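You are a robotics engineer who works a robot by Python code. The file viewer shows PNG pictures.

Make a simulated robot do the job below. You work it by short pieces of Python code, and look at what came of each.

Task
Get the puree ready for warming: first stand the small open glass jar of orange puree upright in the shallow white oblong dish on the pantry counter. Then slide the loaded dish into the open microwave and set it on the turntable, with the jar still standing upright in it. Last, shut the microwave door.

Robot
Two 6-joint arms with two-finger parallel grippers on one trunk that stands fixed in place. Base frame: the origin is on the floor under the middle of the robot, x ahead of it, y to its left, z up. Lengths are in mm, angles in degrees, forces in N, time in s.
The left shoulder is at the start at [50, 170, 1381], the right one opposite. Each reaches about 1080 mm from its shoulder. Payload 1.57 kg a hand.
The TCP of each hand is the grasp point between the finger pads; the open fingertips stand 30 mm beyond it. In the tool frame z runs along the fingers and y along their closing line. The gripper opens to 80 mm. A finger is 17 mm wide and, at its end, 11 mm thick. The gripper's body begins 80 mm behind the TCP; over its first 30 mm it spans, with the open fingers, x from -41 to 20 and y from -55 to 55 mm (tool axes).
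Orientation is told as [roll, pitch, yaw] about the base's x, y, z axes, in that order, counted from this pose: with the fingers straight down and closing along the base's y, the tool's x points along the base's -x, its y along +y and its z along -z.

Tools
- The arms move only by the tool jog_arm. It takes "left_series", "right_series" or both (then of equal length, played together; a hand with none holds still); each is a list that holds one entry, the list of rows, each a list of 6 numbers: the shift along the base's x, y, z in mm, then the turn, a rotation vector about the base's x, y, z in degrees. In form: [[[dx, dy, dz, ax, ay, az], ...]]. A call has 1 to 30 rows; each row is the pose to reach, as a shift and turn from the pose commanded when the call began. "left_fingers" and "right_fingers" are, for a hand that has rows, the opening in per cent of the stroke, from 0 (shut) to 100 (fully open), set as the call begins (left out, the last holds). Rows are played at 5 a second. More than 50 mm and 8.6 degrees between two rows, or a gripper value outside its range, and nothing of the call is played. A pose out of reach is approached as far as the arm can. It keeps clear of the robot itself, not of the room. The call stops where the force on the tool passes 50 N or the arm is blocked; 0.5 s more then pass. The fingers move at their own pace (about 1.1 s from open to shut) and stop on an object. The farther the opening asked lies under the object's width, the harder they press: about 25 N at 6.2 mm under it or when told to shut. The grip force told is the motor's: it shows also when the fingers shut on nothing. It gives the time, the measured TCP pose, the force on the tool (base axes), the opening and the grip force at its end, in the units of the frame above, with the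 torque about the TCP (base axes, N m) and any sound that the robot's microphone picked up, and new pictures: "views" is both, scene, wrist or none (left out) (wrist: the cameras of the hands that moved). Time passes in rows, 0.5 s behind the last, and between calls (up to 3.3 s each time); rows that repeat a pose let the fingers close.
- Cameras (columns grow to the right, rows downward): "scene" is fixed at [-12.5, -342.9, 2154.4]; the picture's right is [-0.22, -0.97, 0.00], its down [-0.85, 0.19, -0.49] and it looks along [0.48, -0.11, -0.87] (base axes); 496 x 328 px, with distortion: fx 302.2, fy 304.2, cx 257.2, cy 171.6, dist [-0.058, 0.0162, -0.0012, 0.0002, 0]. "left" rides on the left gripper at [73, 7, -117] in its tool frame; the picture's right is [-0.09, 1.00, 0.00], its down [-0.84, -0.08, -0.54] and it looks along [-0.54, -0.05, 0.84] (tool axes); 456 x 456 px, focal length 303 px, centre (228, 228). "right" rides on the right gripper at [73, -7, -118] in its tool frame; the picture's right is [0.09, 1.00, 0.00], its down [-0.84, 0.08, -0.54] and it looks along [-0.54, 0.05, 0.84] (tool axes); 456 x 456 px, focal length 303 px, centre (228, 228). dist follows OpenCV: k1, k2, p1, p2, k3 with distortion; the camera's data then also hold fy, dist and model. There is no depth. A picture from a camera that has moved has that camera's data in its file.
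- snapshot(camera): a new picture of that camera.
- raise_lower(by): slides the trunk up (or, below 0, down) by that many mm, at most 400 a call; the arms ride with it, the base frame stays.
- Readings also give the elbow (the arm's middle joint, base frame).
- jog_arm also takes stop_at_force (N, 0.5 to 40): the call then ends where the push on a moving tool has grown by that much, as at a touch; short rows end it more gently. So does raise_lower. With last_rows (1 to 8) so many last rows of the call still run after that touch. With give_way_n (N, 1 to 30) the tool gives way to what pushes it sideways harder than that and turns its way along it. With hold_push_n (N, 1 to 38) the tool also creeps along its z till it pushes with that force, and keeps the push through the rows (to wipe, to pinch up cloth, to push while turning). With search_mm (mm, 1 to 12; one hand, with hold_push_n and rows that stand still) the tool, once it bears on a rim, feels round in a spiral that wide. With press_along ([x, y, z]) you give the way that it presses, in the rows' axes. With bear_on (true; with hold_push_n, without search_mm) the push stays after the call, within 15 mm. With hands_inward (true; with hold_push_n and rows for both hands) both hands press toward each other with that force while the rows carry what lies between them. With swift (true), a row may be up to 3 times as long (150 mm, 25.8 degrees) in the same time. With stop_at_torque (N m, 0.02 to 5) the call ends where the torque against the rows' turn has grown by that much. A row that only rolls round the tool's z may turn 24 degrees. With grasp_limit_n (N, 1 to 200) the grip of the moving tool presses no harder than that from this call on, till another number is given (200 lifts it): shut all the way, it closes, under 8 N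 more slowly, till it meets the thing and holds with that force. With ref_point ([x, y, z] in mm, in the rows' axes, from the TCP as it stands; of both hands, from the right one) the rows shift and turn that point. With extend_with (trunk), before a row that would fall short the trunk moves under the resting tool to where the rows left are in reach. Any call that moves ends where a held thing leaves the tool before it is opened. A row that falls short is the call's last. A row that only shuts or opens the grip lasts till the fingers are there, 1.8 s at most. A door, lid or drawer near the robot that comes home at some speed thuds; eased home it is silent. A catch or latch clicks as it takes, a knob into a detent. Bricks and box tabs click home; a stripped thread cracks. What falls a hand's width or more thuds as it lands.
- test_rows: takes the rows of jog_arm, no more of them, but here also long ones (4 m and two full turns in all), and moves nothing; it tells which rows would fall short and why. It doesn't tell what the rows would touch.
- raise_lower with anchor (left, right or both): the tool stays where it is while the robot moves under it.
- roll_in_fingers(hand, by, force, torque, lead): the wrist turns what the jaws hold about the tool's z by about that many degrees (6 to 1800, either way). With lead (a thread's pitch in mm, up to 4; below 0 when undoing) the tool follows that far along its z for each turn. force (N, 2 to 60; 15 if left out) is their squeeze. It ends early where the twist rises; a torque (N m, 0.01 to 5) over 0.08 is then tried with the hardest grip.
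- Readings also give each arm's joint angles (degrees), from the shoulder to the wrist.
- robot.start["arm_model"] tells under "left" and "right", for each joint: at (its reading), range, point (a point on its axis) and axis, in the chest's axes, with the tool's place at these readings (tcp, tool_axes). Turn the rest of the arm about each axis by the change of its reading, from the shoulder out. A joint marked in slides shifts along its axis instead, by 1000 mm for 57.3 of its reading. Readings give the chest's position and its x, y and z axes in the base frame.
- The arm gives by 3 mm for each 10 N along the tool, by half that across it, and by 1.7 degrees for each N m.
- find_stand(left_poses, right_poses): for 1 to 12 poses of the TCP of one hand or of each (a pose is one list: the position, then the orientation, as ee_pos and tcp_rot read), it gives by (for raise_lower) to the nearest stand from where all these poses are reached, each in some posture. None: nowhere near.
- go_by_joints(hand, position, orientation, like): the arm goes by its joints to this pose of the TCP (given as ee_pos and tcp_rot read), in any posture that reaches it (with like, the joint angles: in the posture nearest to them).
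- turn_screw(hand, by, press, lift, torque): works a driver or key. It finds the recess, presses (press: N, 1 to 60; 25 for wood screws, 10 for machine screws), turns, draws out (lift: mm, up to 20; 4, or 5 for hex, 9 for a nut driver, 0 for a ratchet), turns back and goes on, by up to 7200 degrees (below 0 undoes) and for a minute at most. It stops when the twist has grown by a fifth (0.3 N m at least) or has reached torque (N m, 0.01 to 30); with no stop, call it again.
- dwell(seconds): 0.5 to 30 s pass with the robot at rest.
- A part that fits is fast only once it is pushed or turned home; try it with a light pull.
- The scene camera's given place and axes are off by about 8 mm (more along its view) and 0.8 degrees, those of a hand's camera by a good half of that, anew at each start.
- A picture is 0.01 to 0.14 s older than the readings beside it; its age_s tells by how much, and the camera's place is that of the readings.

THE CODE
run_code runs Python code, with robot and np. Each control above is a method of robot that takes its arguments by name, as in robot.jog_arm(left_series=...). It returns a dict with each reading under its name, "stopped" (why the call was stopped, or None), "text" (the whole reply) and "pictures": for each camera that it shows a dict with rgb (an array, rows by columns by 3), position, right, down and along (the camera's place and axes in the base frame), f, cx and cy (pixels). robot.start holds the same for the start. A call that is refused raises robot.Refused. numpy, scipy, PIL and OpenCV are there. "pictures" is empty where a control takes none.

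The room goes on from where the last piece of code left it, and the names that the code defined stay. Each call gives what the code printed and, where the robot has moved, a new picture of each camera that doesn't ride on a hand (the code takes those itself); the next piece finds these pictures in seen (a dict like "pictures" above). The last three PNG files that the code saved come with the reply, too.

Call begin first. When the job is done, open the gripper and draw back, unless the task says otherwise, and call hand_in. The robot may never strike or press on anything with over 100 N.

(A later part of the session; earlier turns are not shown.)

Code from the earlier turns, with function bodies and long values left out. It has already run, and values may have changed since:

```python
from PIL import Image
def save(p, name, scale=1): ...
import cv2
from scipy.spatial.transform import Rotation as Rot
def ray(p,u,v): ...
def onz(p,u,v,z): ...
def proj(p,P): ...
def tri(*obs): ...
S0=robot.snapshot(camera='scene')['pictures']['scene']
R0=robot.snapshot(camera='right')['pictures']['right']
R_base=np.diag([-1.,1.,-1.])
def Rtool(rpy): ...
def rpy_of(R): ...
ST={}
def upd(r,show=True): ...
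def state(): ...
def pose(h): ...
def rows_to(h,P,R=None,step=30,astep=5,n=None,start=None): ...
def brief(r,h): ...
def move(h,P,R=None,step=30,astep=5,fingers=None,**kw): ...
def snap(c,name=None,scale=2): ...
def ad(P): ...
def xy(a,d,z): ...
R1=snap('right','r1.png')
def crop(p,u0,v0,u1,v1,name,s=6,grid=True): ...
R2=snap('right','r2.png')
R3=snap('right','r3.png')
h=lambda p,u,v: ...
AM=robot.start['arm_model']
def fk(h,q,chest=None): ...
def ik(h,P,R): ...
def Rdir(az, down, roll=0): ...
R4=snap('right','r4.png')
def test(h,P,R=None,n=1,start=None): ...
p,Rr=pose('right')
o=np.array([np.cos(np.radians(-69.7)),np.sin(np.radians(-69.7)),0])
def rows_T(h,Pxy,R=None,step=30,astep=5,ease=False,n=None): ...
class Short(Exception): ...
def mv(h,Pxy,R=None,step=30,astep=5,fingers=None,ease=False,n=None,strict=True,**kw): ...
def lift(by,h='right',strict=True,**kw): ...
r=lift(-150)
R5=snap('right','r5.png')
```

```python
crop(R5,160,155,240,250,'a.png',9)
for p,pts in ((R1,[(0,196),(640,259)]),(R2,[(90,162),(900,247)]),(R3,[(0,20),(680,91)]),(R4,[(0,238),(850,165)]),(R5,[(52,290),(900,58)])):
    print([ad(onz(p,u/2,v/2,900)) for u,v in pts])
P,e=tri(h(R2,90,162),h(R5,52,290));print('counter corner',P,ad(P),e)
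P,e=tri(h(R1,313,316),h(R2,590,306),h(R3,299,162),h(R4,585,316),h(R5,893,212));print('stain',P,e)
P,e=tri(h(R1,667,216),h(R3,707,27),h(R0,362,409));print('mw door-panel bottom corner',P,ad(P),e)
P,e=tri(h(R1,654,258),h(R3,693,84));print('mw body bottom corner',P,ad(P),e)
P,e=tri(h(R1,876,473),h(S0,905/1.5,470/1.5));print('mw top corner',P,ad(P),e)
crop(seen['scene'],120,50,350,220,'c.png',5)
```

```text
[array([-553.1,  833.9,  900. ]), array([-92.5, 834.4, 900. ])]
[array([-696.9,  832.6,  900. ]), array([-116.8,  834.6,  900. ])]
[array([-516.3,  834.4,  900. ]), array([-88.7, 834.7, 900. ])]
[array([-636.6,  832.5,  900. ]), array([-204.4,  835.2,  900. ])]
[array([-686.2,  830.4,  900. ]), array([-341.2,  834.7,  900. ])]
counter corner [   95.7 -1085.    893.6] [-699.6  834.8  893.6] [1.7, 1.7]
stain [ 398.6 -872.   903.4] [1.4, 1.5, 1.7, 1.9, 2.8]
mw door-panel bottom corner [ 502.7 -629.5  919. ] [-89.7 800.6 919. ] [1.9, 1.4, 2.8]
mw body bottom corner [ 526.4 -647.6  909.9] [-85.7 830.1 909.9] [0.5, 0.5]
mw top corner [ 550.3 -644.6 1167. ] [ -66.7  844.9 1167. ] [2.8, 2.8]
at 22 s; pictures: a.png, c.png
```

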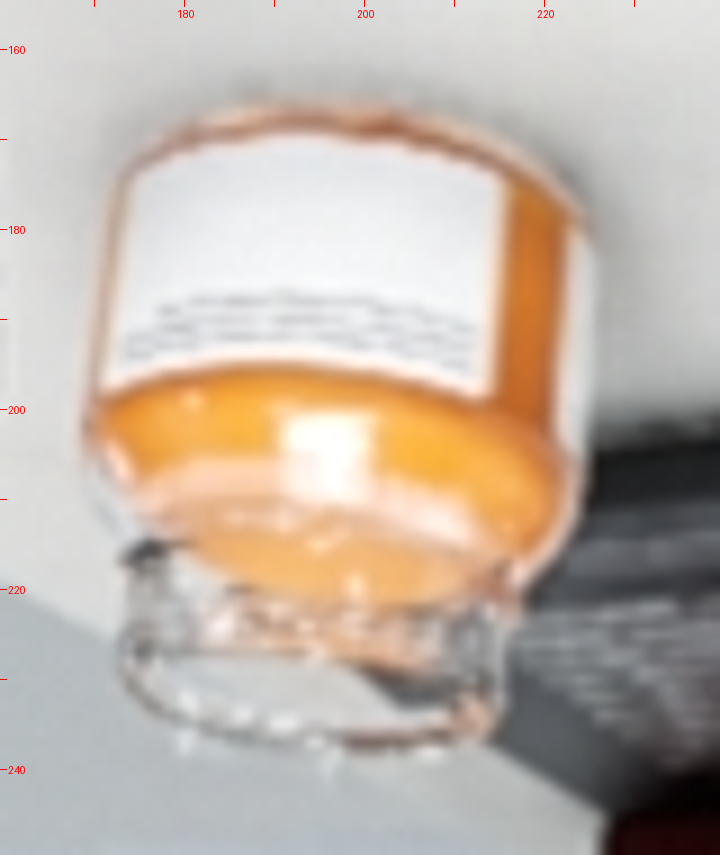

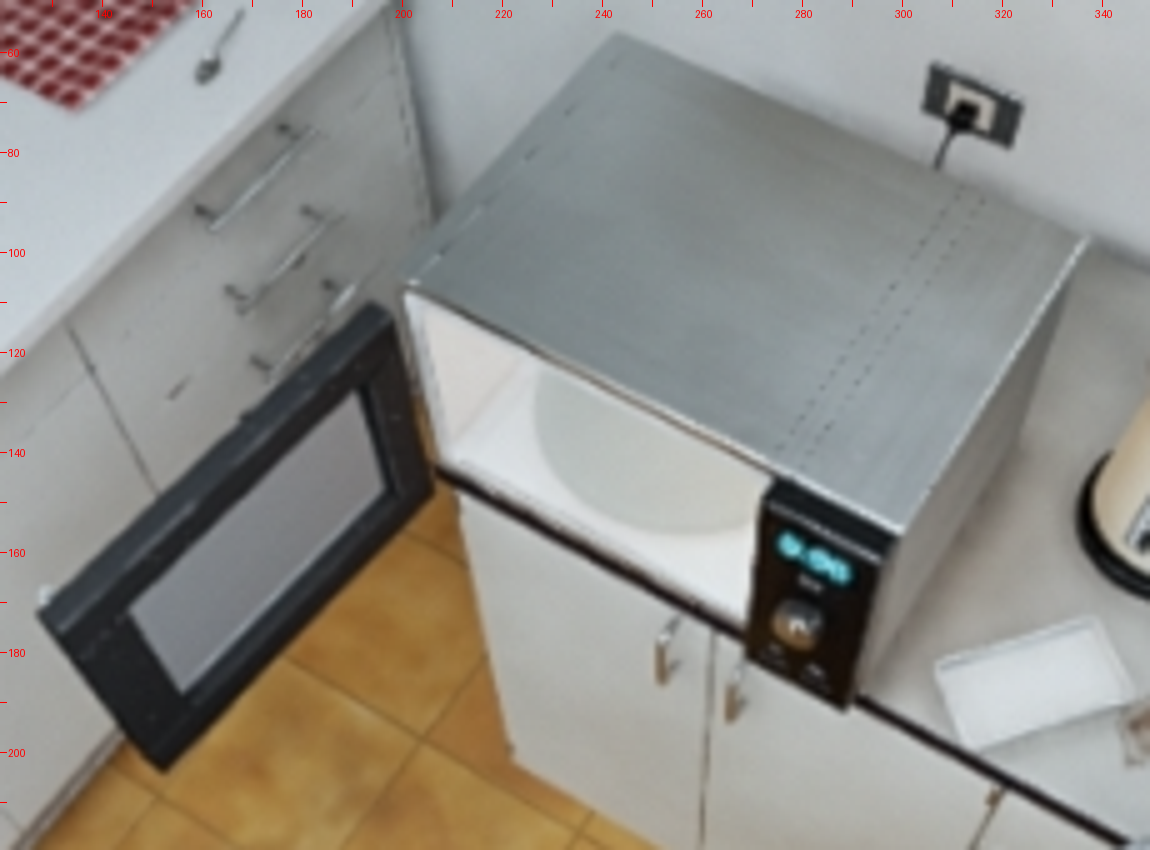

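```python
r=mv('right',[408,-800],Rdir(-10,10))
r=lift(-150)
R6=snap('right','r6.png')
print(R6['position'],ad(R6['position']))
```

```text
t 25.1 stopped None | pos [407.6, -800.1, 1141.7] rot [1.7, -79.9, -11.7] F [-0.2, 0.7, 0.3] M [-0.01, -0.02, 0.0] w 79.8 g 0.0 q [76.3, 0.0, 6.1, 5.9, 79.0, -66.8, -85.3] chest 1180.2
   >> right joints allow a turn about the tool's z of: [250.0, -80.0]
t 27.3 stopped None | pos [407.8, -799.5, 991.6] rot [2.2, -80.0, -12.2] F [-0.3, -0.6, -0.8] M [0.02, 0.03, 0.01] w 79.8 g 0.0 q [76.3, 0.0, 6.1, 5.9, 79.0, -66.8, -85.2] chest 1031.3
[ 279.8 -784.7  940. ] [-357.   752.7  940. ]
at 27 s; pictures: scene, r6.png
```

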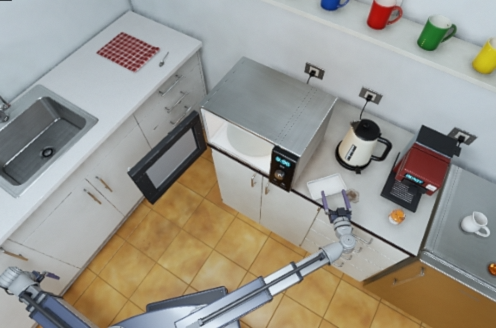

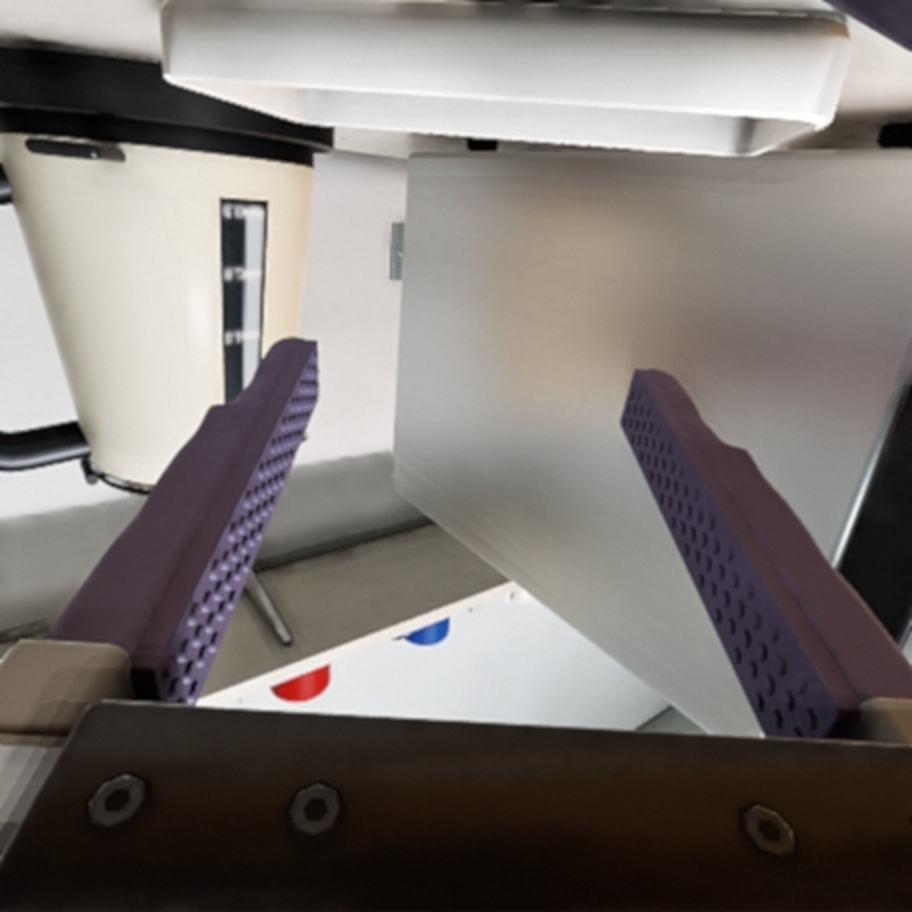

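```python
r=lift(-25)
R7=snap('right')
def rectify(p,az,el=0,f=800,W=1200,H=500,name=None):
    a=np.radians(az);e=np.radians(el)
    al=np.array([np.cos(a)*np.cos(e),np.sin(a)*np.cos(e),np.sin(e)]); rt=np.array([np.sin(a),-np.cos(a),0]); dn=np.cross(al,rt)
    Rv=np.array([rt,dn,al]); Rc=np.array([p['right'],p['down'],p['along']])
    Kv=np.array([[f,0,W/2],[0,f,H/2],[0,0,1]]);Kc=np.array([[p['f'],0,p['cx']-.5],[0,p['f'],p['cy']-.5],[0,0,1]])
    Hm=Kc@Rc@Rv.T@np.linalg.inv(Kv)
    im=cv2.warpPerspective(np.asarray(p['rgb']).astype(np.uint8),Hm,(W,H),flags=cv2.INTER_CUBIC|cv2.WARP_INVERSE_MAP)
    q=dict(rgb=im,position=p['position'],right=rt,down=dn,along=al,f=f,cx=W/2,cy=H/2)
    if name: Image.fromarray(im).save(name)
    return q
V6=rectify(R6,3.4,0,f=1000,W=1400,H=400,name='a.png')
V7=rectify(R7,3.4,0,f=1000,W=1400,H=400,name='b.png')
print(V6['position'],V7['position'])
```

```text
t 28.4 stopped None | pos [407.9, -799.5, 968.0] rot [2.3, -80.0, -12.3] F [0.1, 0.3, -0.1] M [0.01, 0.02, 0.01] w 79.8 g 0.1 q [76.3, 0.0, 6.2, 5.9, 79.0, -66.8, -85.2] chest 1005.0
[ 279.8 -784.7  940. ] [ 279.9 -785.5  915.4]
at 28 s; pictures: scene, a.png, b.png
```

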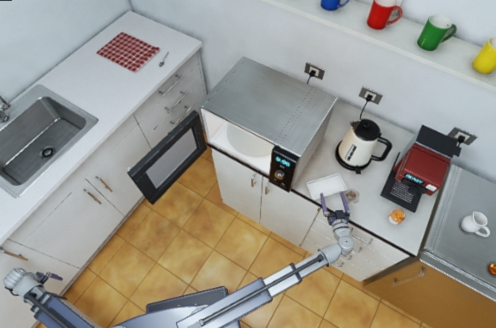

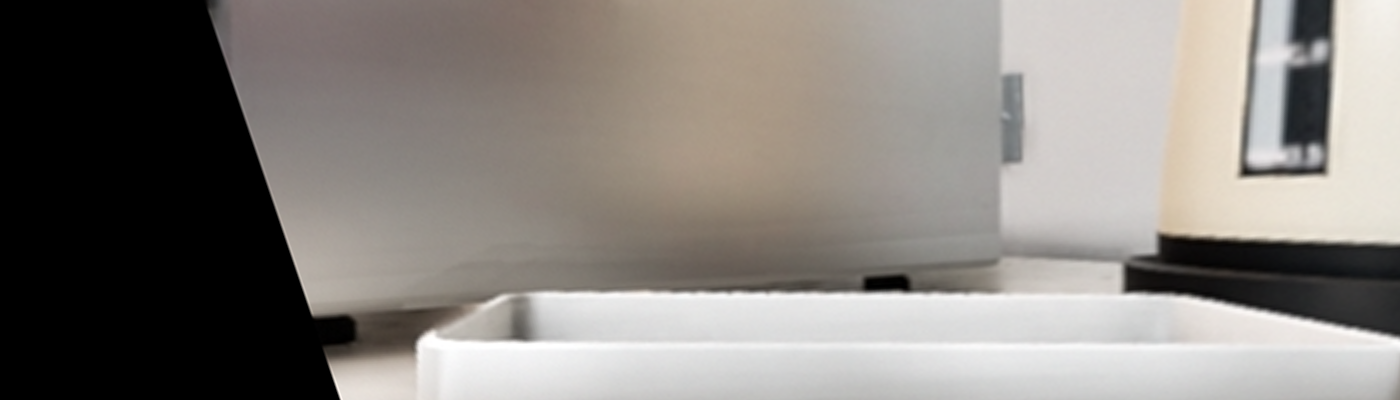

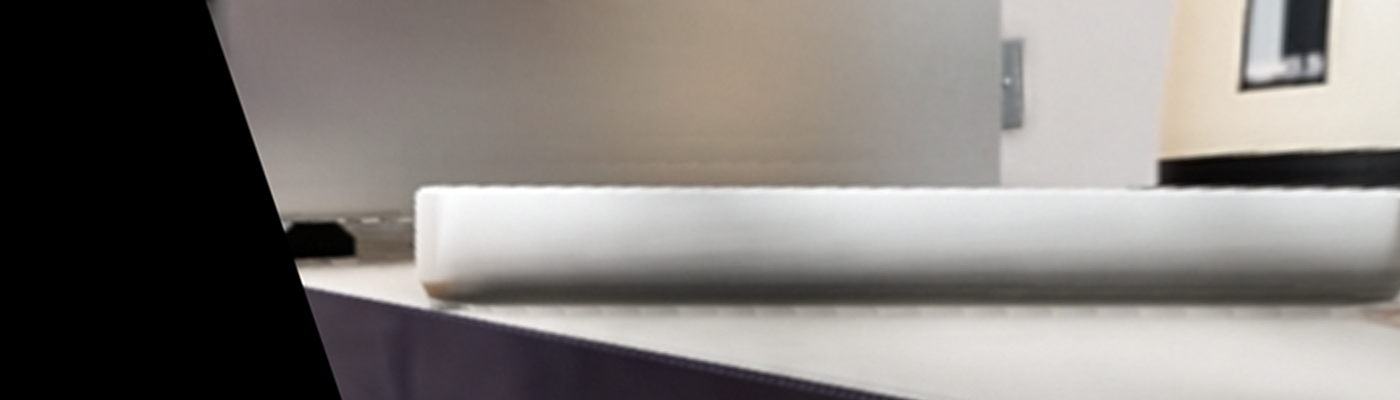

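```python
r=lift(150)
r=mv('right',xy(-250,720,0),Rdir(-45,50))
r=mv('right',xy(-150,640,0),Rdir(-45,80))
r=mv('right',xy(200,600,0),Rdir(-45,80))
r=mv('right',xy(210,660,0),Rdir(-45,33))
M1=snap('right')
W1=rectify(M1,-45,0,f=600,W=1100,H=800,name='a.png')
print(ad(M1['position']))
```

```text
t 30.6 stopped None | pos [408.0, -800.3, 1116.3] rot [2.3, -79.8, -12.2] F [0.7, 0.2, -0.4] M [0.01, 0.0, -0.01] w 79.8 g 0.1 q [76.3, 0.0, 6.1, 5.9, 78.9, -66.8, -85.2] chest 1155.4
t 33.3 stopped None | pos [331.4, -686.0, 986.9] rot [-0.1, -40.2, -45.0] F [-0.9, -0.5, 0.2] M [0.01, 0.01, -0.04] w 79.8 g 0.1 q [66.3, 0.0, 1.6, 1.4, 16.9, -53.0, -27.0] chest 1155.4
   >> right joints allow a turn about the tool's z of: [200.0, -140.0]
t 35.1 stopped None | pos [347.9, -558.0, 937.4] rot [-0.3, -9.8, -45.2] F [-0.4, 0.4, 0.0] M [0.0, -0.01, 0.0] w 79.8 g 0.1 q [53.0, 0.0, 1.6, 1.4, 1.0, -80.2, -8.0] chest 1155.4
   >> right joints allow a turn about the tool's z of: [180.0, -160.0]
t 38.0 stopped None | pos [565.2, -283.8, 939.7] rot [0.0, -10.0, -44.8] F [-0.4, 1.0, -0.1] M [0.0, 0.0, -0.03] w 79.8 g 0.1 q [10.1, 0.0, 2.8, 2.6, -5.8, -81.8, 35.1] chest 1156.0
   >> right joints allow a turn about the tool's z of: [130.0, -200.0]
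t 40.7 stopped None | pos [615.9, -318.4, 1036.2] rot [0.4, -57.1, -45.0] F [-0.6, 0.3, -0.2] M [0.01, -0.01, 0.0] w 79.8 g 0.1 q [2.4, 0.0, 1.1, 0.9, -46.1, -51.5, 59.4] chest 1156.0
   >> right joints allow a turn about the tool's z of: [110.0, -230.0]
[ 202.6  521.2 1038.6]
at 41 s; pictures: scene, a.png
```

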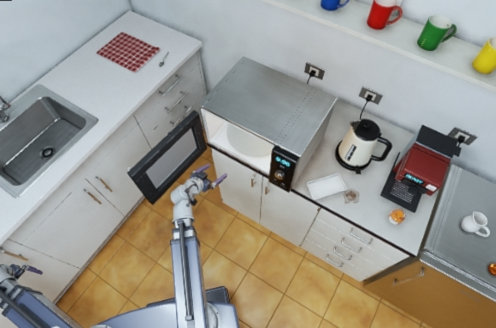

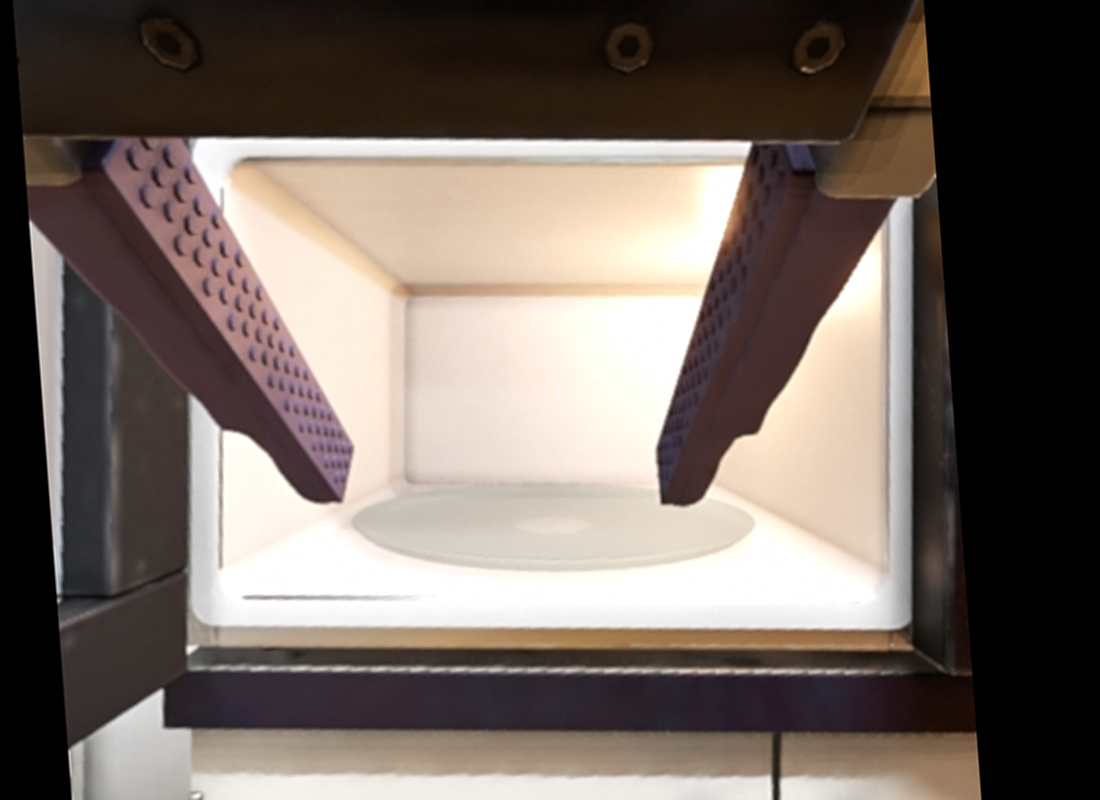

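```python
r=mv('right',xy(205,780,0),Rdir(-45,33))
r=lift(40)
M2=snap('right')
W2=rectify(M2,-45,0,f=700,W=1200,H=900,name='a.png')
r=lift(-110)
M3=snap('right')
W3=rectify(M3,-45,0,f=700,W=1200,H=900,name='b.png')
print(ad(M2['position']),ad(M3['position']))
```

```text
t 42.0 stopped None | pos [695.5, -406.4, 1035.3] rot [-0.5, -57.0, -44.5] F [0.1, -0.8, -0.1] M [0.01, 0.01, 0.01] w 79.8 g 0.0 q [11.7, 0.0, 3.7, 3.5, -40.2, -45.6, 50.2] chest 1156.0
   >> right joints allow a turn about the tool's z of: [120.0, -220.0]
t 43.1 stopped None | pos [695.0, -406.6, 1075.2] rot [-0.5, -57.0, -44.5] F [-0.2, 0.4, -0.2] M [0.0, 0.0, 0.03] w 79.8 g 0.0 q [11.6, 0.0, 3.7, 3.5, -40.3, -45.7, 50.3] chest 1196.1
t 45.0 stopped None | pos [696.4, -406.3, 966.2] rot [-0.4, -57.1, -44.6] F [0.2, -0.3, -0.6] M [0.02, 0.0, 0.03] w 79.8 g 0.1 q [11.6, 0.0, 3.7, 3.5, -40.5, -45.6, 50.4] chest 1085.9
[ 197.4  641.2 1077.2] [198.8 641.7 967.7]
at 45 s; pictures: scene, a.png, b.png
```

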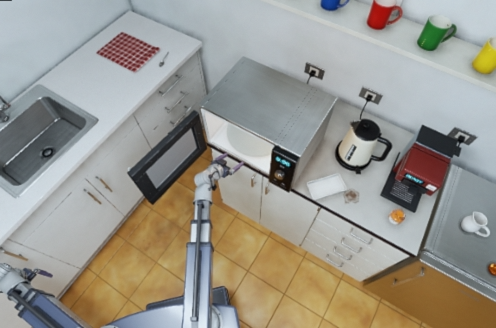

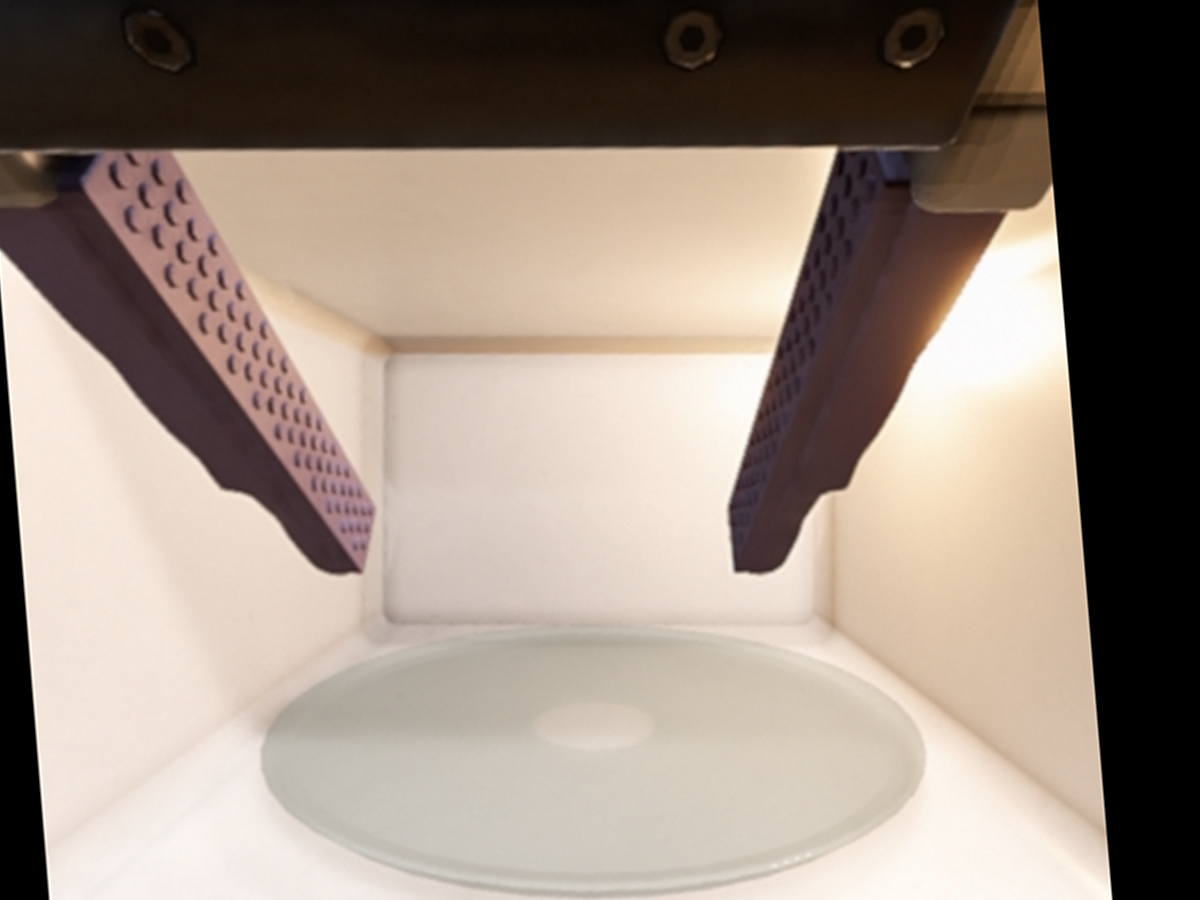

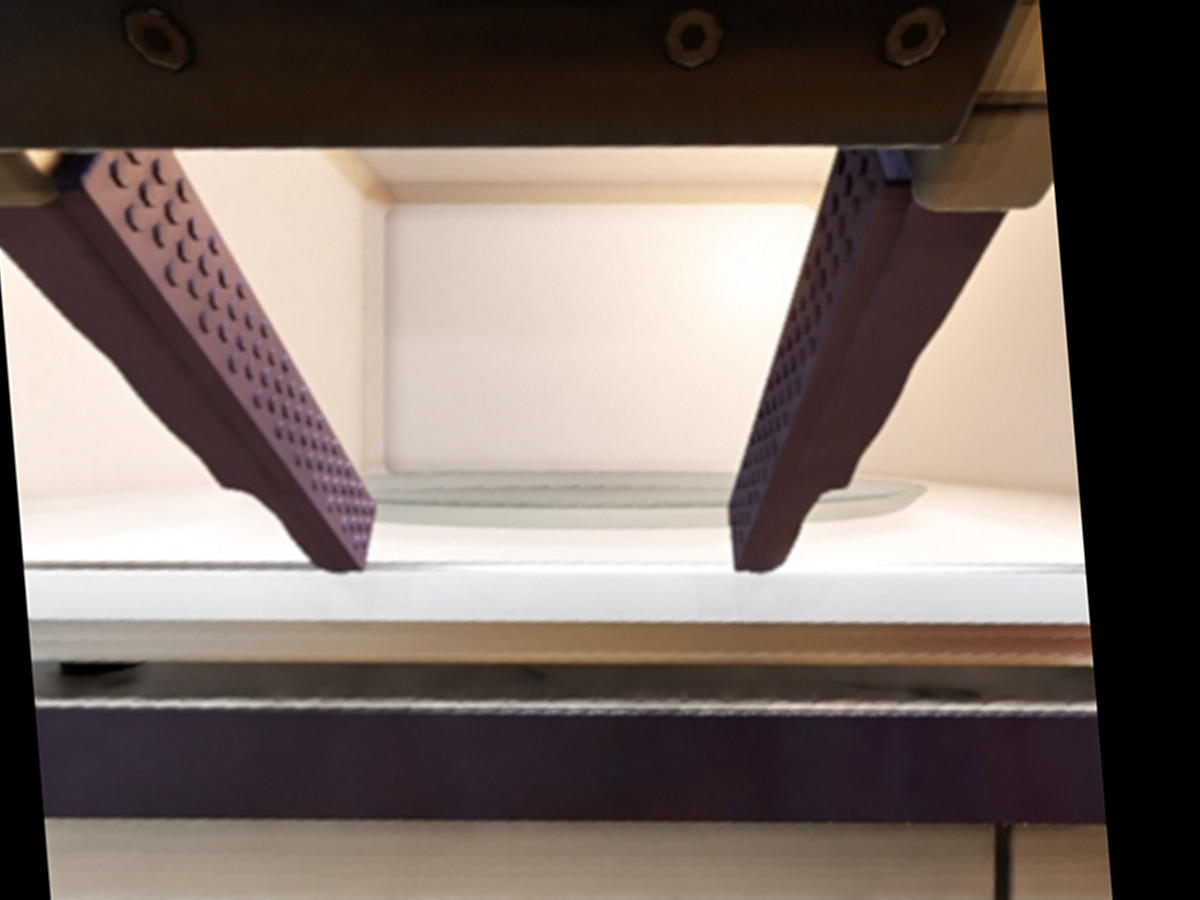

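```python
P,e=tri((W1,552,525),(W2,594,726));print('hub',ad(P),e)
P,e=tri((W1,755,523),(W2,927,757),(W3,927,485));print('rim right',ad(P),e)
P,e=tri((W1,409,297),(W2,390,355),(W3,390,206));print('back top left',ad(P),e)
def ond(p,u,v,d):
    o,v_=ray(p,u,v); return ad(o+v_*(d-ad(o)[1])/ad(v_)[1])
for z in (940,945,950):
    print(z,[ad(onz(W2,u,v,z)) for u,v in [(594,893),(594,628),(261,757),(927,757)]], ad(onz(W3,594,506,z)),[ad(onz(W1,u,v,z)) for u,v in [(552,567),(552,486),(351,523),(755,523)]])
print('sill',ond(W3,600,568,834),ond(W3,600,712,834),ond(W1,552,598,834),ond(W1,552,675,834),'ceil',ond(W1,552,161,834))
# jar: overlay model
from PIL import ImageDraw
def overlay(p,curves,box,s,name):
    im=crop(p,*box,None,s); d=ImageDraw.Draw(im)
    for c in curves:
        pts=[proj(p,P) for P in c]
        d.line([((u-box[0])*s,(v-box[1])*s) for u,v in pts],fill=(0,200,0),width=1)
    if name: im.save(name)
    return im
def circ(c,r,z): return [[c[0]+r*np.cos(t),c[1]+r*np.sin(t),z] for t in np.linspace(0,2*np.pi,50)]
print('jar front base',onz(R5,197,166.5,900),onz(R5,173.5,175,900),onz(R5,225,181,900))
J=np.array([288.,-1032.])
def jarc(J,rb=26,rn=19.5,H=62): return [circ(J,rb,903),circ(J,rb,933),circ(J,rn,900+H)]
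ims=[overlay(R5,jarc(J),(160,155,240,250),6,None),overlay(R2,jarc(J),(110,130,190,225),6,None),overlay(R4,jarc(J),(50,170,130,265),6,None)]
def hcat(ims,name):
    W=sum(i.width for i in ims);H=max(i.height for i in ims);o=Image.new('RGB',(W,H));x=0
    for i in ims:o.paste(i,(x,0));x+=i.width
    o.save(name)
hcat(ims,'a.png')
```

```text
hub [200.7 983.5 942.3] [0.3, 0.3]
rim right [ 65.7 924.  954.3] [1.9, 1.1, 1.3]
back top left [ 352.4 1156.6 1147.3] [0.6, 0.4, 0.8]
940 [array([199.3, 858. , 940. ]), array([ 202. , 1180.8,  940. ]), array([348.9, 954. , 940. ]), array([ 51.3, 954. , 940. ])] [201.7 987.9 940. ] [array([201.4, 875.5, 940. ]), array([ 200.3, 1209.1,  940. ]), array([ 362.1, 1002.2,  940. ]), array([  38.3, 1002.2,  940. ])]
945 [array([199.2, 850.1, 945. ]), array([ 201.9, 1161.1,  945. ]), array([343.4, 942.6, 945. ]), array([ 56.6, 942.6, 945. ])] [201.2 925.4 945. ] [array([201.5, 857.5, 945. ]), array([ 200.4, 1174.2,  945. ]), array([354. , 977.8, 945. ]), array([ 46.6, 977.8, 945. ])]
950 [array([199.1, 842.2, 950. ]), array([ 201.7, 1141.4,  950. ]), array([337.9, 931.2, 950. ]), array([ 61.9, 931.2, 950. ])] [200.7 862.9 950. ] [array([201.5, 839.5, 950. ]), array([ 200.5, 1139.3,  950. ]), array([345.9, 953.4, 950. ]), array([ 54.9, 953.4, 950. ])]
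sill [198.8 834.  935.3] [198.8 834.  895.7] [201.5 834.  935.4] [201.5 834.  895.2] ceil [ 201.5  834.  1163.2]
jar front base [  266.2 -1036.3   900. ] [  247.3 -1067.5   900. ] [  304.  -1054.4   900. ]
at 45 s; pictures: a.png
```

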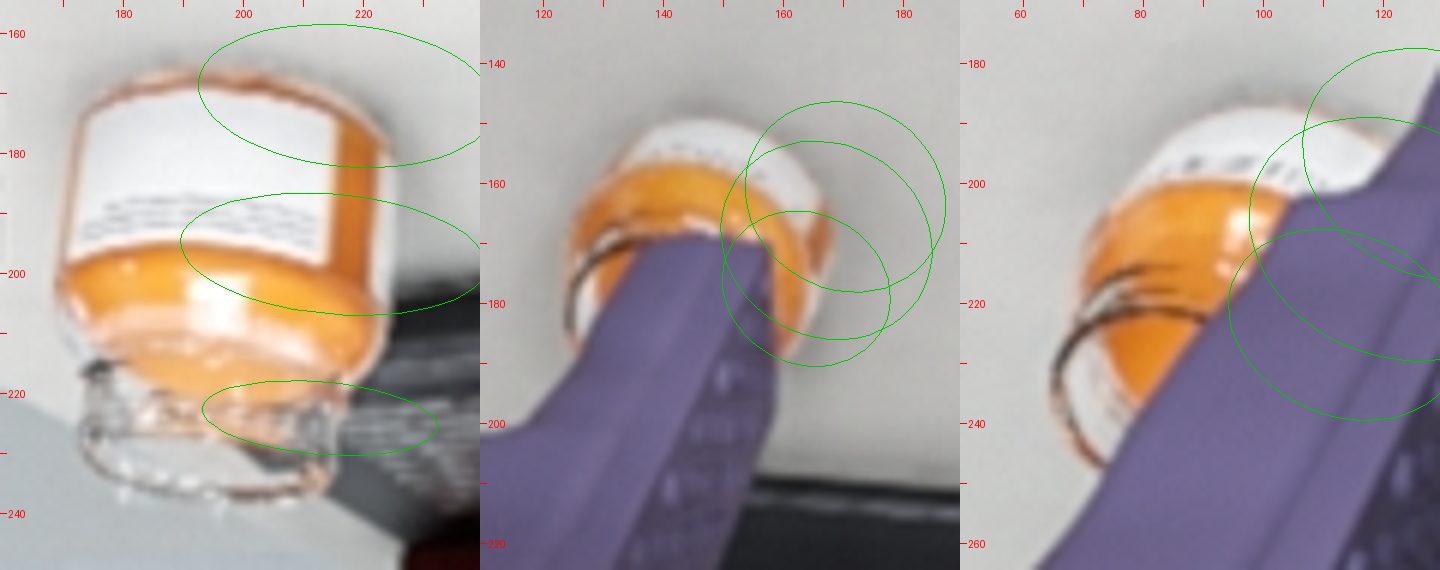

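```python
J=np.array([274.,-1064.])
f=lambda p,b,s=6: overlay(p,jarc(J,29.5,21.5,68),b,s,None)
hcat([f(R5,(160,155,240,250)),f(R2,(110,130,190,225)),f(R4,(50,170,130,265))],'a.png')
def rect(c,az,L,W,z):
    u=np.array([np.cos(np.radians(az)),np.sin(np.radians(az))]);v=np.array([-u[1],u[0]])
    return [list(np.array(c[:2])+u*i*L/2+v*j*W/2)+[z] for i,j in ((1,1),(1,-1),(-1,-1),(-1,1),(1,1))]
D=np.array([493.,-809.]);Daz=-86.3
g=lambda p,b,s=4: overlay(p,[rect(D,Daz,168,86,919)],b,s,None)
hcat([g(R1,(160,110,300,240)),g(R3,(160,25,305,180)),g(R2,(295,110,435,220),3)],'b.png')
p,Rr=pose('right')
def fingers(p,Rr,w): 
    return [[p+Rr@np.array([x,s*w/2+s*y,z]) for x,y,z in [(8.5,0,-40),(8.5,0,30),(-8.5,0,30),(-8.5,0,-40),(-8.5,0,30),(8.5,0,30),(8.5,11,30)]] for s in (1,-1)]+[[p+Rr@np.array([0,s*w/2,0]) for s in (1,-1)]]
overlay(M3,fingers(p,Rr,79.8),(90,150,400,320),4,'c.png')
```

```text
at 45 s; pictures: a.png, b.png, c.png
```

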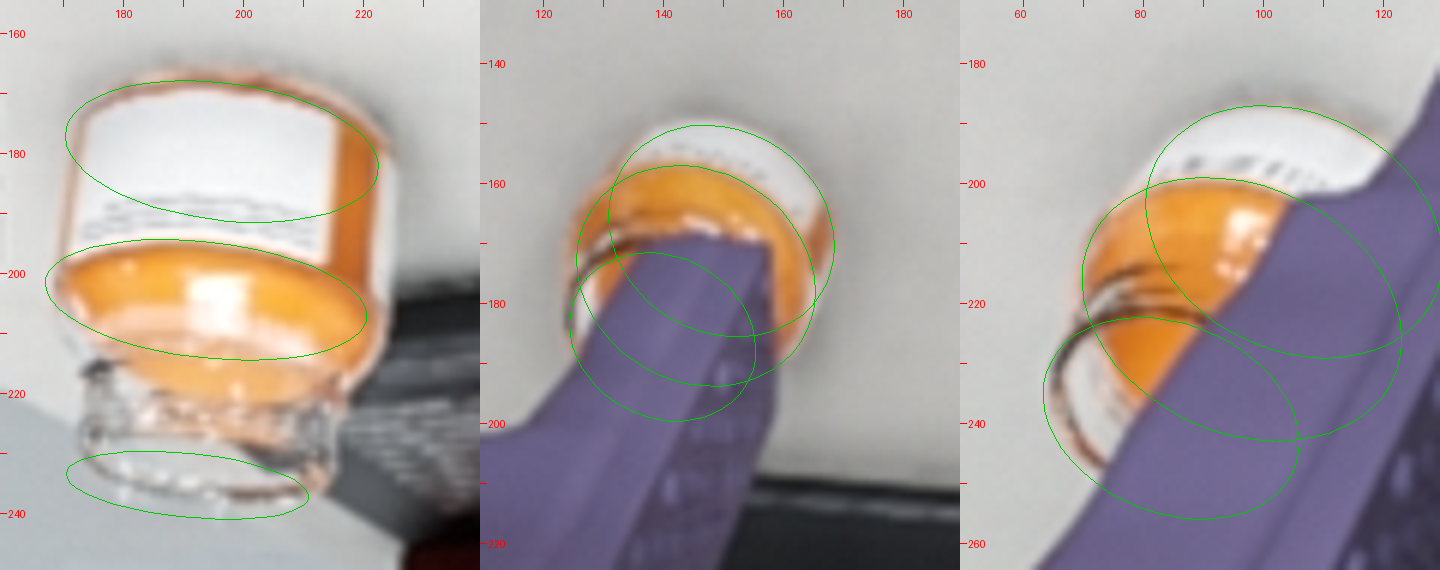

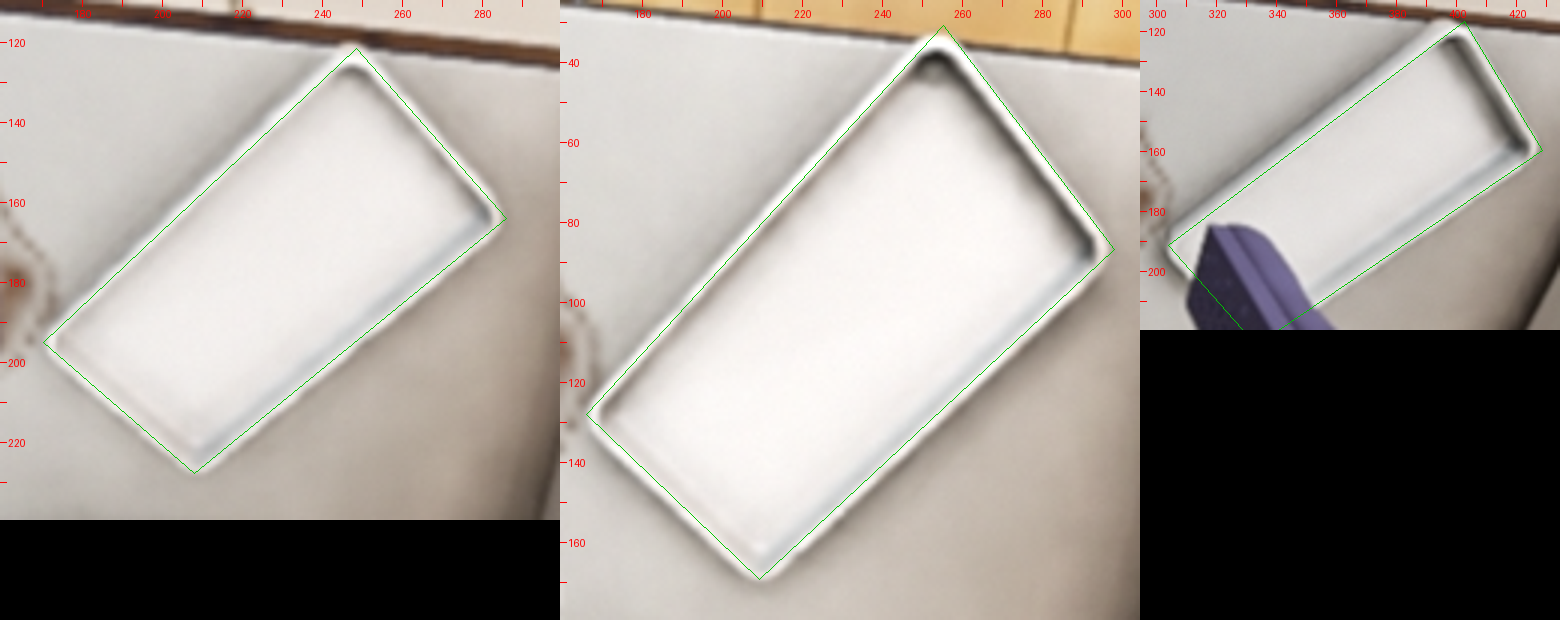

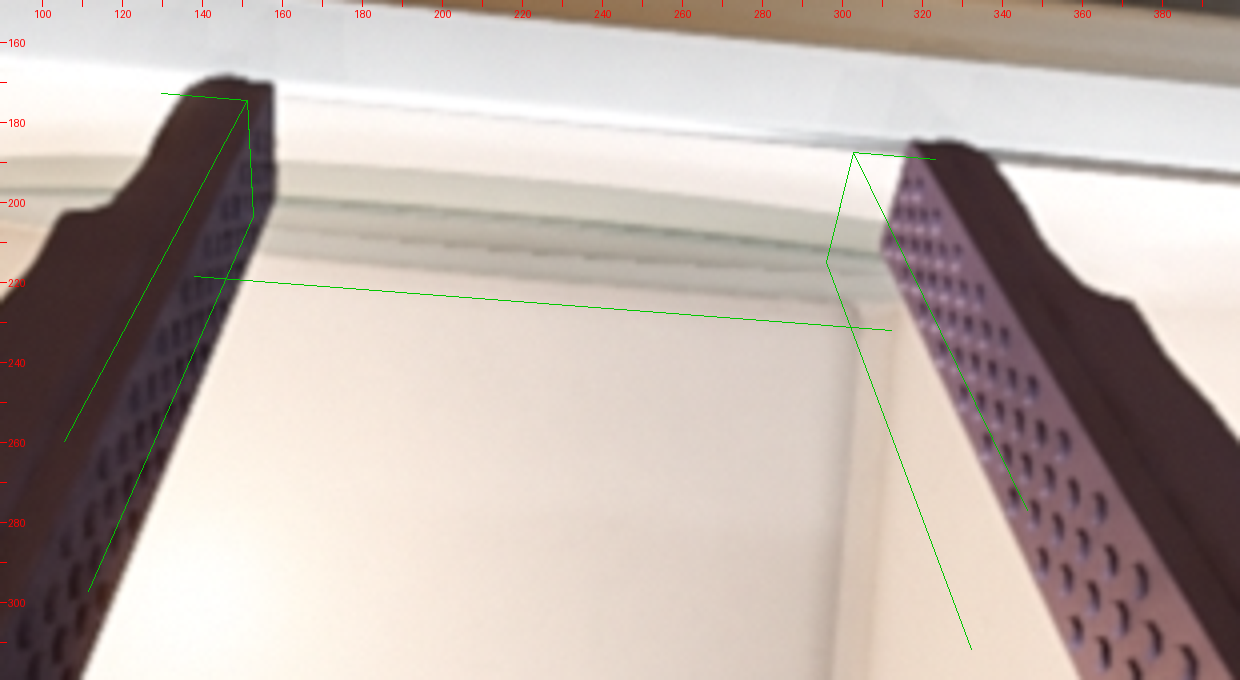

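```python
from scipy.optimize import least_squares
def corr(p,x):
    Rc=np.array([p['right'],p['down'],p['along']],float).T
    q=dict(p); q['position']=np.array(p['position'])+Rc@x[:3]
    Rn=Rc@Rot.from_rotvec(x[3:6],degrees=True).as_matrix()
    q['right'],q['down'],q['along']=Rn.T
    return q
def back(W,p,u,v):
    o,d=ray(W,u,v); return (p,)+tuple(proj(p,o+d*500))
hh=lambda p,u,v:(p,u/2,v/2)
pts={'stain':[hh(R1,313,316),hh(R2,590,306),hh(R3,299,162),hh(R4,585,316),hh(R5,893,212)],
 'drip':[hh(R1,170,434),hh(R2,417,428),hh(R3,141,317),hh(R4,390,505),hh(R5,600,392)],
 'cc':[hh(R2,90,162),hh(R5,52,290)],
 'c1':[hh(R1,496,245),hh(R2,797,237),hh(R3,510,72),hh(R4,870,163)],
 'c2':[hh(R1,569,327),hh(R2,852,318),hh(R3,591,178)],
 'hub':[back(W1,M1,552,525),back(W2,M2,594,726)],
 'btl':[back(W1,M1,409,297),back(W2,M2,390,355),back(W3,M3,390,206)]}
edge=[hh(R1,0,196),hh(R1,640,259),hh(R2,90,162),hh(R2,900,247),hh(R3,0,20),hh(R3,680,91),hh(R4,0,238),hh(R4,850,165),hh(R5,52,290),hh(R5,900,58),back(W3,M3,600,712),back(W1,M1,552,675),back(V7,R7,320,288),back(V7,R7,850,392)]
pM,RM=pose('right')
fobs=[((8.5,-39.9,30),(158.2,171.2)),((-8.5,-39.9,30),(159,200)),((8.5,39.9,30),(318,185.7)),((-8.5,39.9,30),(310,212.5))]
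names=list(pts)
def res(x):
    out=list(x[:3]/4)+list(x[3:6]/.45)
    zc,dc,sl,dz=x[6:10]; out.append(dz/3)
    for i,n in enumerate(names):
        P=x[10+3*i:13+3*i]
        for p,u,v in pts[n]: out+=list((proj(corr(p,x),P)-[u,v])/1.2)
        if n in('stain','cc'): out.append((P[2]-zc)/.5)
    for p,u,v in edge:
        o,d=ray(corr(p,x),u,v); o=ad(o);d=ad(d)
        t=np.array([1,sl,0]);nn=np.cross(d,t);nn/=np.linalg.norm(nn)
        out.append(nn@(np.array([0,dc,zc])-o)/1.2)
    for T,uv in fobs: out+=list((proj(corr(M3,x),pM+RM@(np.array(T)+[0,0,dz]))-uv)/1.5)
    return np.array(out)
x0=np.r_[np.zeros(6),900,834,0,0,np.concatenate([tri(*pts[n])[0] for n in names])]
s=least_squares(res,x0)
np.set_printoptions(precision=2)
print(s.x[:10],s.cost*2,len(s.fun)); print(dict(zip(names,s.x[10:].reshape(-1,3)))); print(s.fun[-8:],s.fun[-22:-8])
print(np.sqrt(np.diag(np.linalg.inv(s.jac.T@s.jac)))[:10])
CX=s.x[:6].copy()
```

```text
[ -5.94   1.85   5.45  -0.14   0.31   0.07 899.31 840.01   0.    -2.51] 28.01306801174317 79
{'stain': array([ 401.2 , -878.89,  899.53]), 'drip': array([  395.37, -1051.4 ,   904.16]), 'cc': array([   99.2 , -1085.11,   899.21]), 'c1': array([ 449.52, -736.86,  904.29]), 'c2': array([ 531.86, -730.9 ,  911.51]), 'hub': array([ 838.64, -559.45,  945.56]), 'btl': array([1069.03, -574.03, 1150.95])}
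[ 0.07 -0.32  0.2   0.83 -0.6  -0.91 -0.6   0.52] [ 0.51 -0.2  -0.13 -0.05  1.64  0.44 -1.08 -0.09 -1.28  0.14 -0.88 -1.09  1.55  0.72]
[0.77 1.12 1.21 0.2  0.22 0.14 0.76 1.69 0.   1.76]
at 45 s; pictures: none, as the robot has not moved
```

```python
np.set_printoptions(precision=1)
cc=lambda p:corr(p,CX)
def snapR(name=None,scale=2):
    p=cc(robot.snapshot(camera='right')['pictures']['right'])
    if name: save(p,name,scale)
    return p
J=np.array([271.,-1068.])
f=lambda p,b,s=6: overlay(cc(p),jarc(J,29.5,22,66),b,s,None)
hcat([f(R5,(160,155,240,250)),f(R2,(110,130,190,225)),f(R4,(50,170,130,265))],'a.png')
D=np.array([492.5,-816.]);Daz=-86.3
g=lambda p,b,s=4: overlay(cc(p),[rect(D,Daz,167,85,919)],b,s,None)
hcat([g(R1,(160,110,300,240)),g(R3,(160,25,305,180)),g(R2,(295,110,435,220),3)],'b.png')
overlay(cc(R6),[rect(D,Daz,167,85,919),rect(D,Daz,167,85,900)],(60,0,456,100),3,'c.png')
print('hub',ad([838.64, -559.45,  945.56]))
W1c=rectify(cc(M1),-45,0,f=600,W=1100,H=800)
for n,(W,p,u,v) in dict(ceil=(W1,M1,552,161),sill=(W1,M1,552,598),sill3=(W3,M3,600,568),l=(W1,M1,222,480),r=(W1,M1,887,400)).items():
    _,uu,vv=back(W,p,u,v); print(n,ond(cc(p),uu,vv,840))
```

```text
hub [197.4 988.6 945.6]
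ceil [ 197.7  840.  1166.3]
sill [198.  840.  938.2]
sill3 [194.4 840.  937.9]
l [370.6 840.  999.8]
r [  23.6  840.  1041.2]
at 45 s; pictures: a.png, b.png, c.png
```

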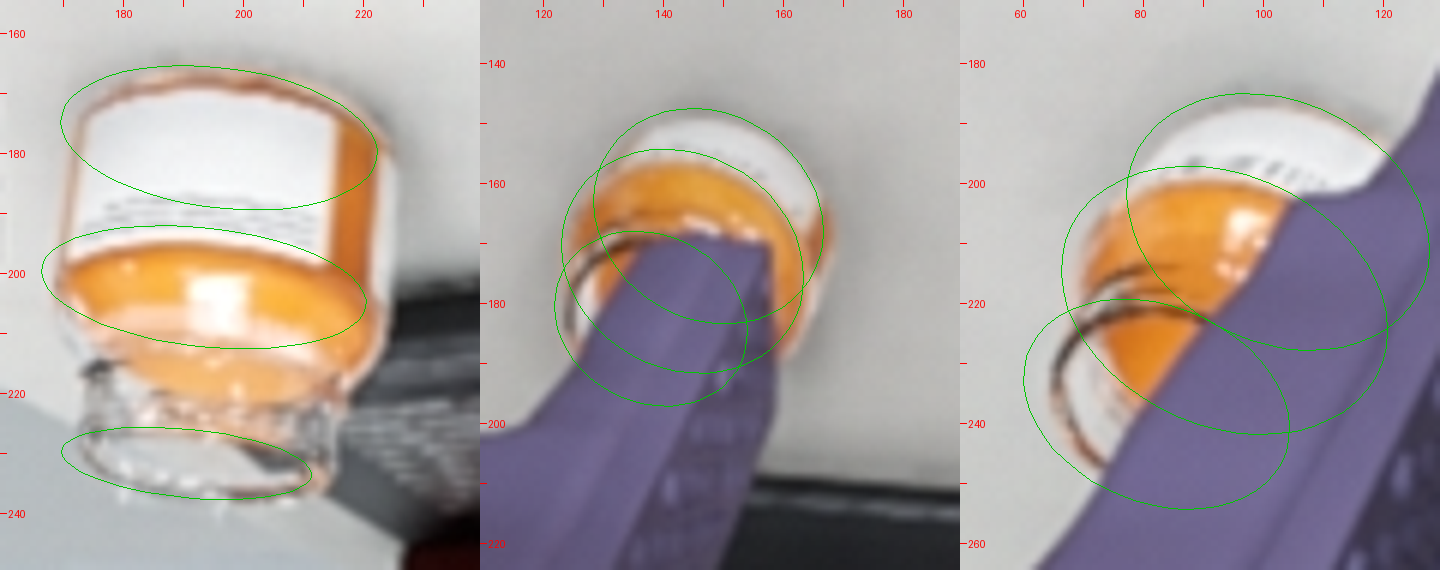

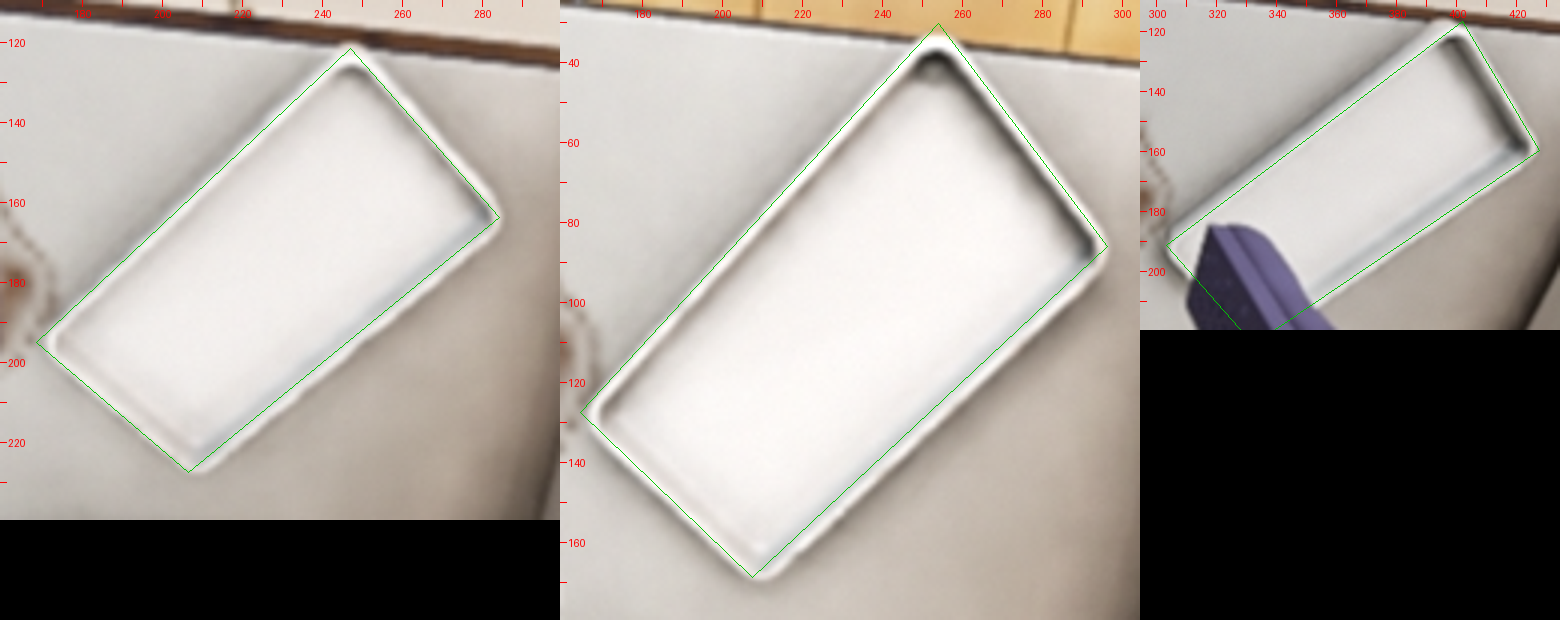

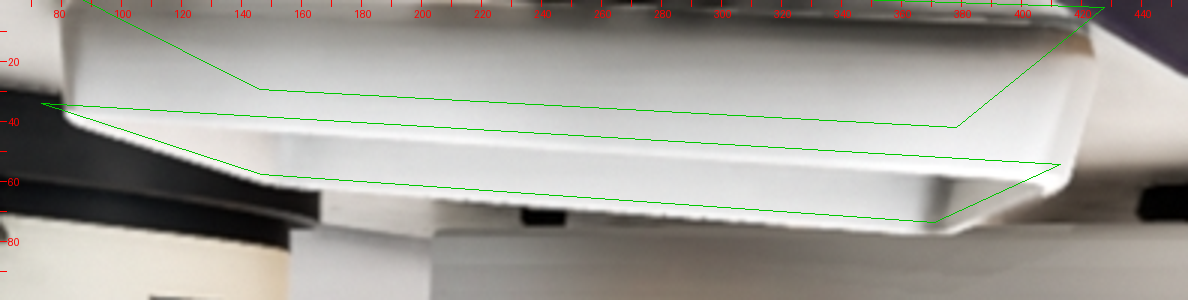

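```python
J=np.array([274.,-1069.5]); D=np.array([494.,-814.5])
r=mv('right',xy(205,680,0),Rdir(-45,40))
r=lift(150)
r=mv('right',xy(150,640,0),Rdir(-45,70))
r=mv('right',xy(-250,670,0),Rdir(-65,70))
u=np.array([np.cos(np.radians(-75)),np.sin(np.radians(-75))])
r=mv('right',J-u*70,Rdir(-75,70))
R8=snapR()
overlay(R8,jarc(J,29.5,22,66)+fingers(*pose('right'),79.8),(80,100,400,380),3,'a.png')
```

```text
t 46.3 stopped None | pos [624.8, -336.3, 943.0] rot [-0.1, -49.9, -44.8] F [-0.3, -0.2, -0.5] M [0.03, 0.04, -0.02] w 79.8 g 0.1 q [5.8, 0.0, 1.8, 1.6, -37.0, -53.6, 51.7] chest 1085.8
   >> right joints allow a turn about the tool's z of: [120.0, -220.0]
t 48.5 stopped None | pos [625.6, -335.7, 1093.4] rot [0.0, -49.8, -45.0] F [0.8, 1.0, 0.5] M [0.0, -0.03, -0.03] w 79.8 g 0.0 q [5.9, 0.0, 1.8, 1.6, -36.7, -53.6, 51.5] chest 1234.7
t 50.9 stopped None | pos [557.7, -347.7, 1029.3] rot [-0.1, -20.0, -45.0] F [-0.1, -0.5, 0.4] M [0.01, 0.01, 0.01] w 79.8 g 0.0 q [15.4, 0.0, 2.1, 2.0, -10.2, -72.6, 31.1] chest 1234.8
   >> right joints allow a turn about the tool's z of: [140.0, -200.0]
t 54.7 stopped None | pos [298.6, -651.3, 1030.0] rot [0.3, -20.1, -65.0] F [-0.4, 0.4, -0.4] M [0.01, -0.01, -0.02] w 79.8 g 0.1 q [62.5, 0.0, 2.0, 1.8, -0.6, -69.8, 2.5] chest 1234.6
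   >> right joints allow a turn about the tool's z of: [170.0, -170.0]
t 57.8 stopped None | pos [255.2, -1001.5, 1027.8] rot [-0.2, -20.0, -75.0] F [0.4, 1.2, 0.0] M [0.02, -0.01, 0.01] w 79.8 g 0.0 q [76.2, 0.0, 11.0, 10.8, 0.1, -69.9, -1.3] chest 1234.6
   >> right joints allow a turn about the tool's z of: [170.0, -170.0]
at 58 s; pictures: scene, a.png
```

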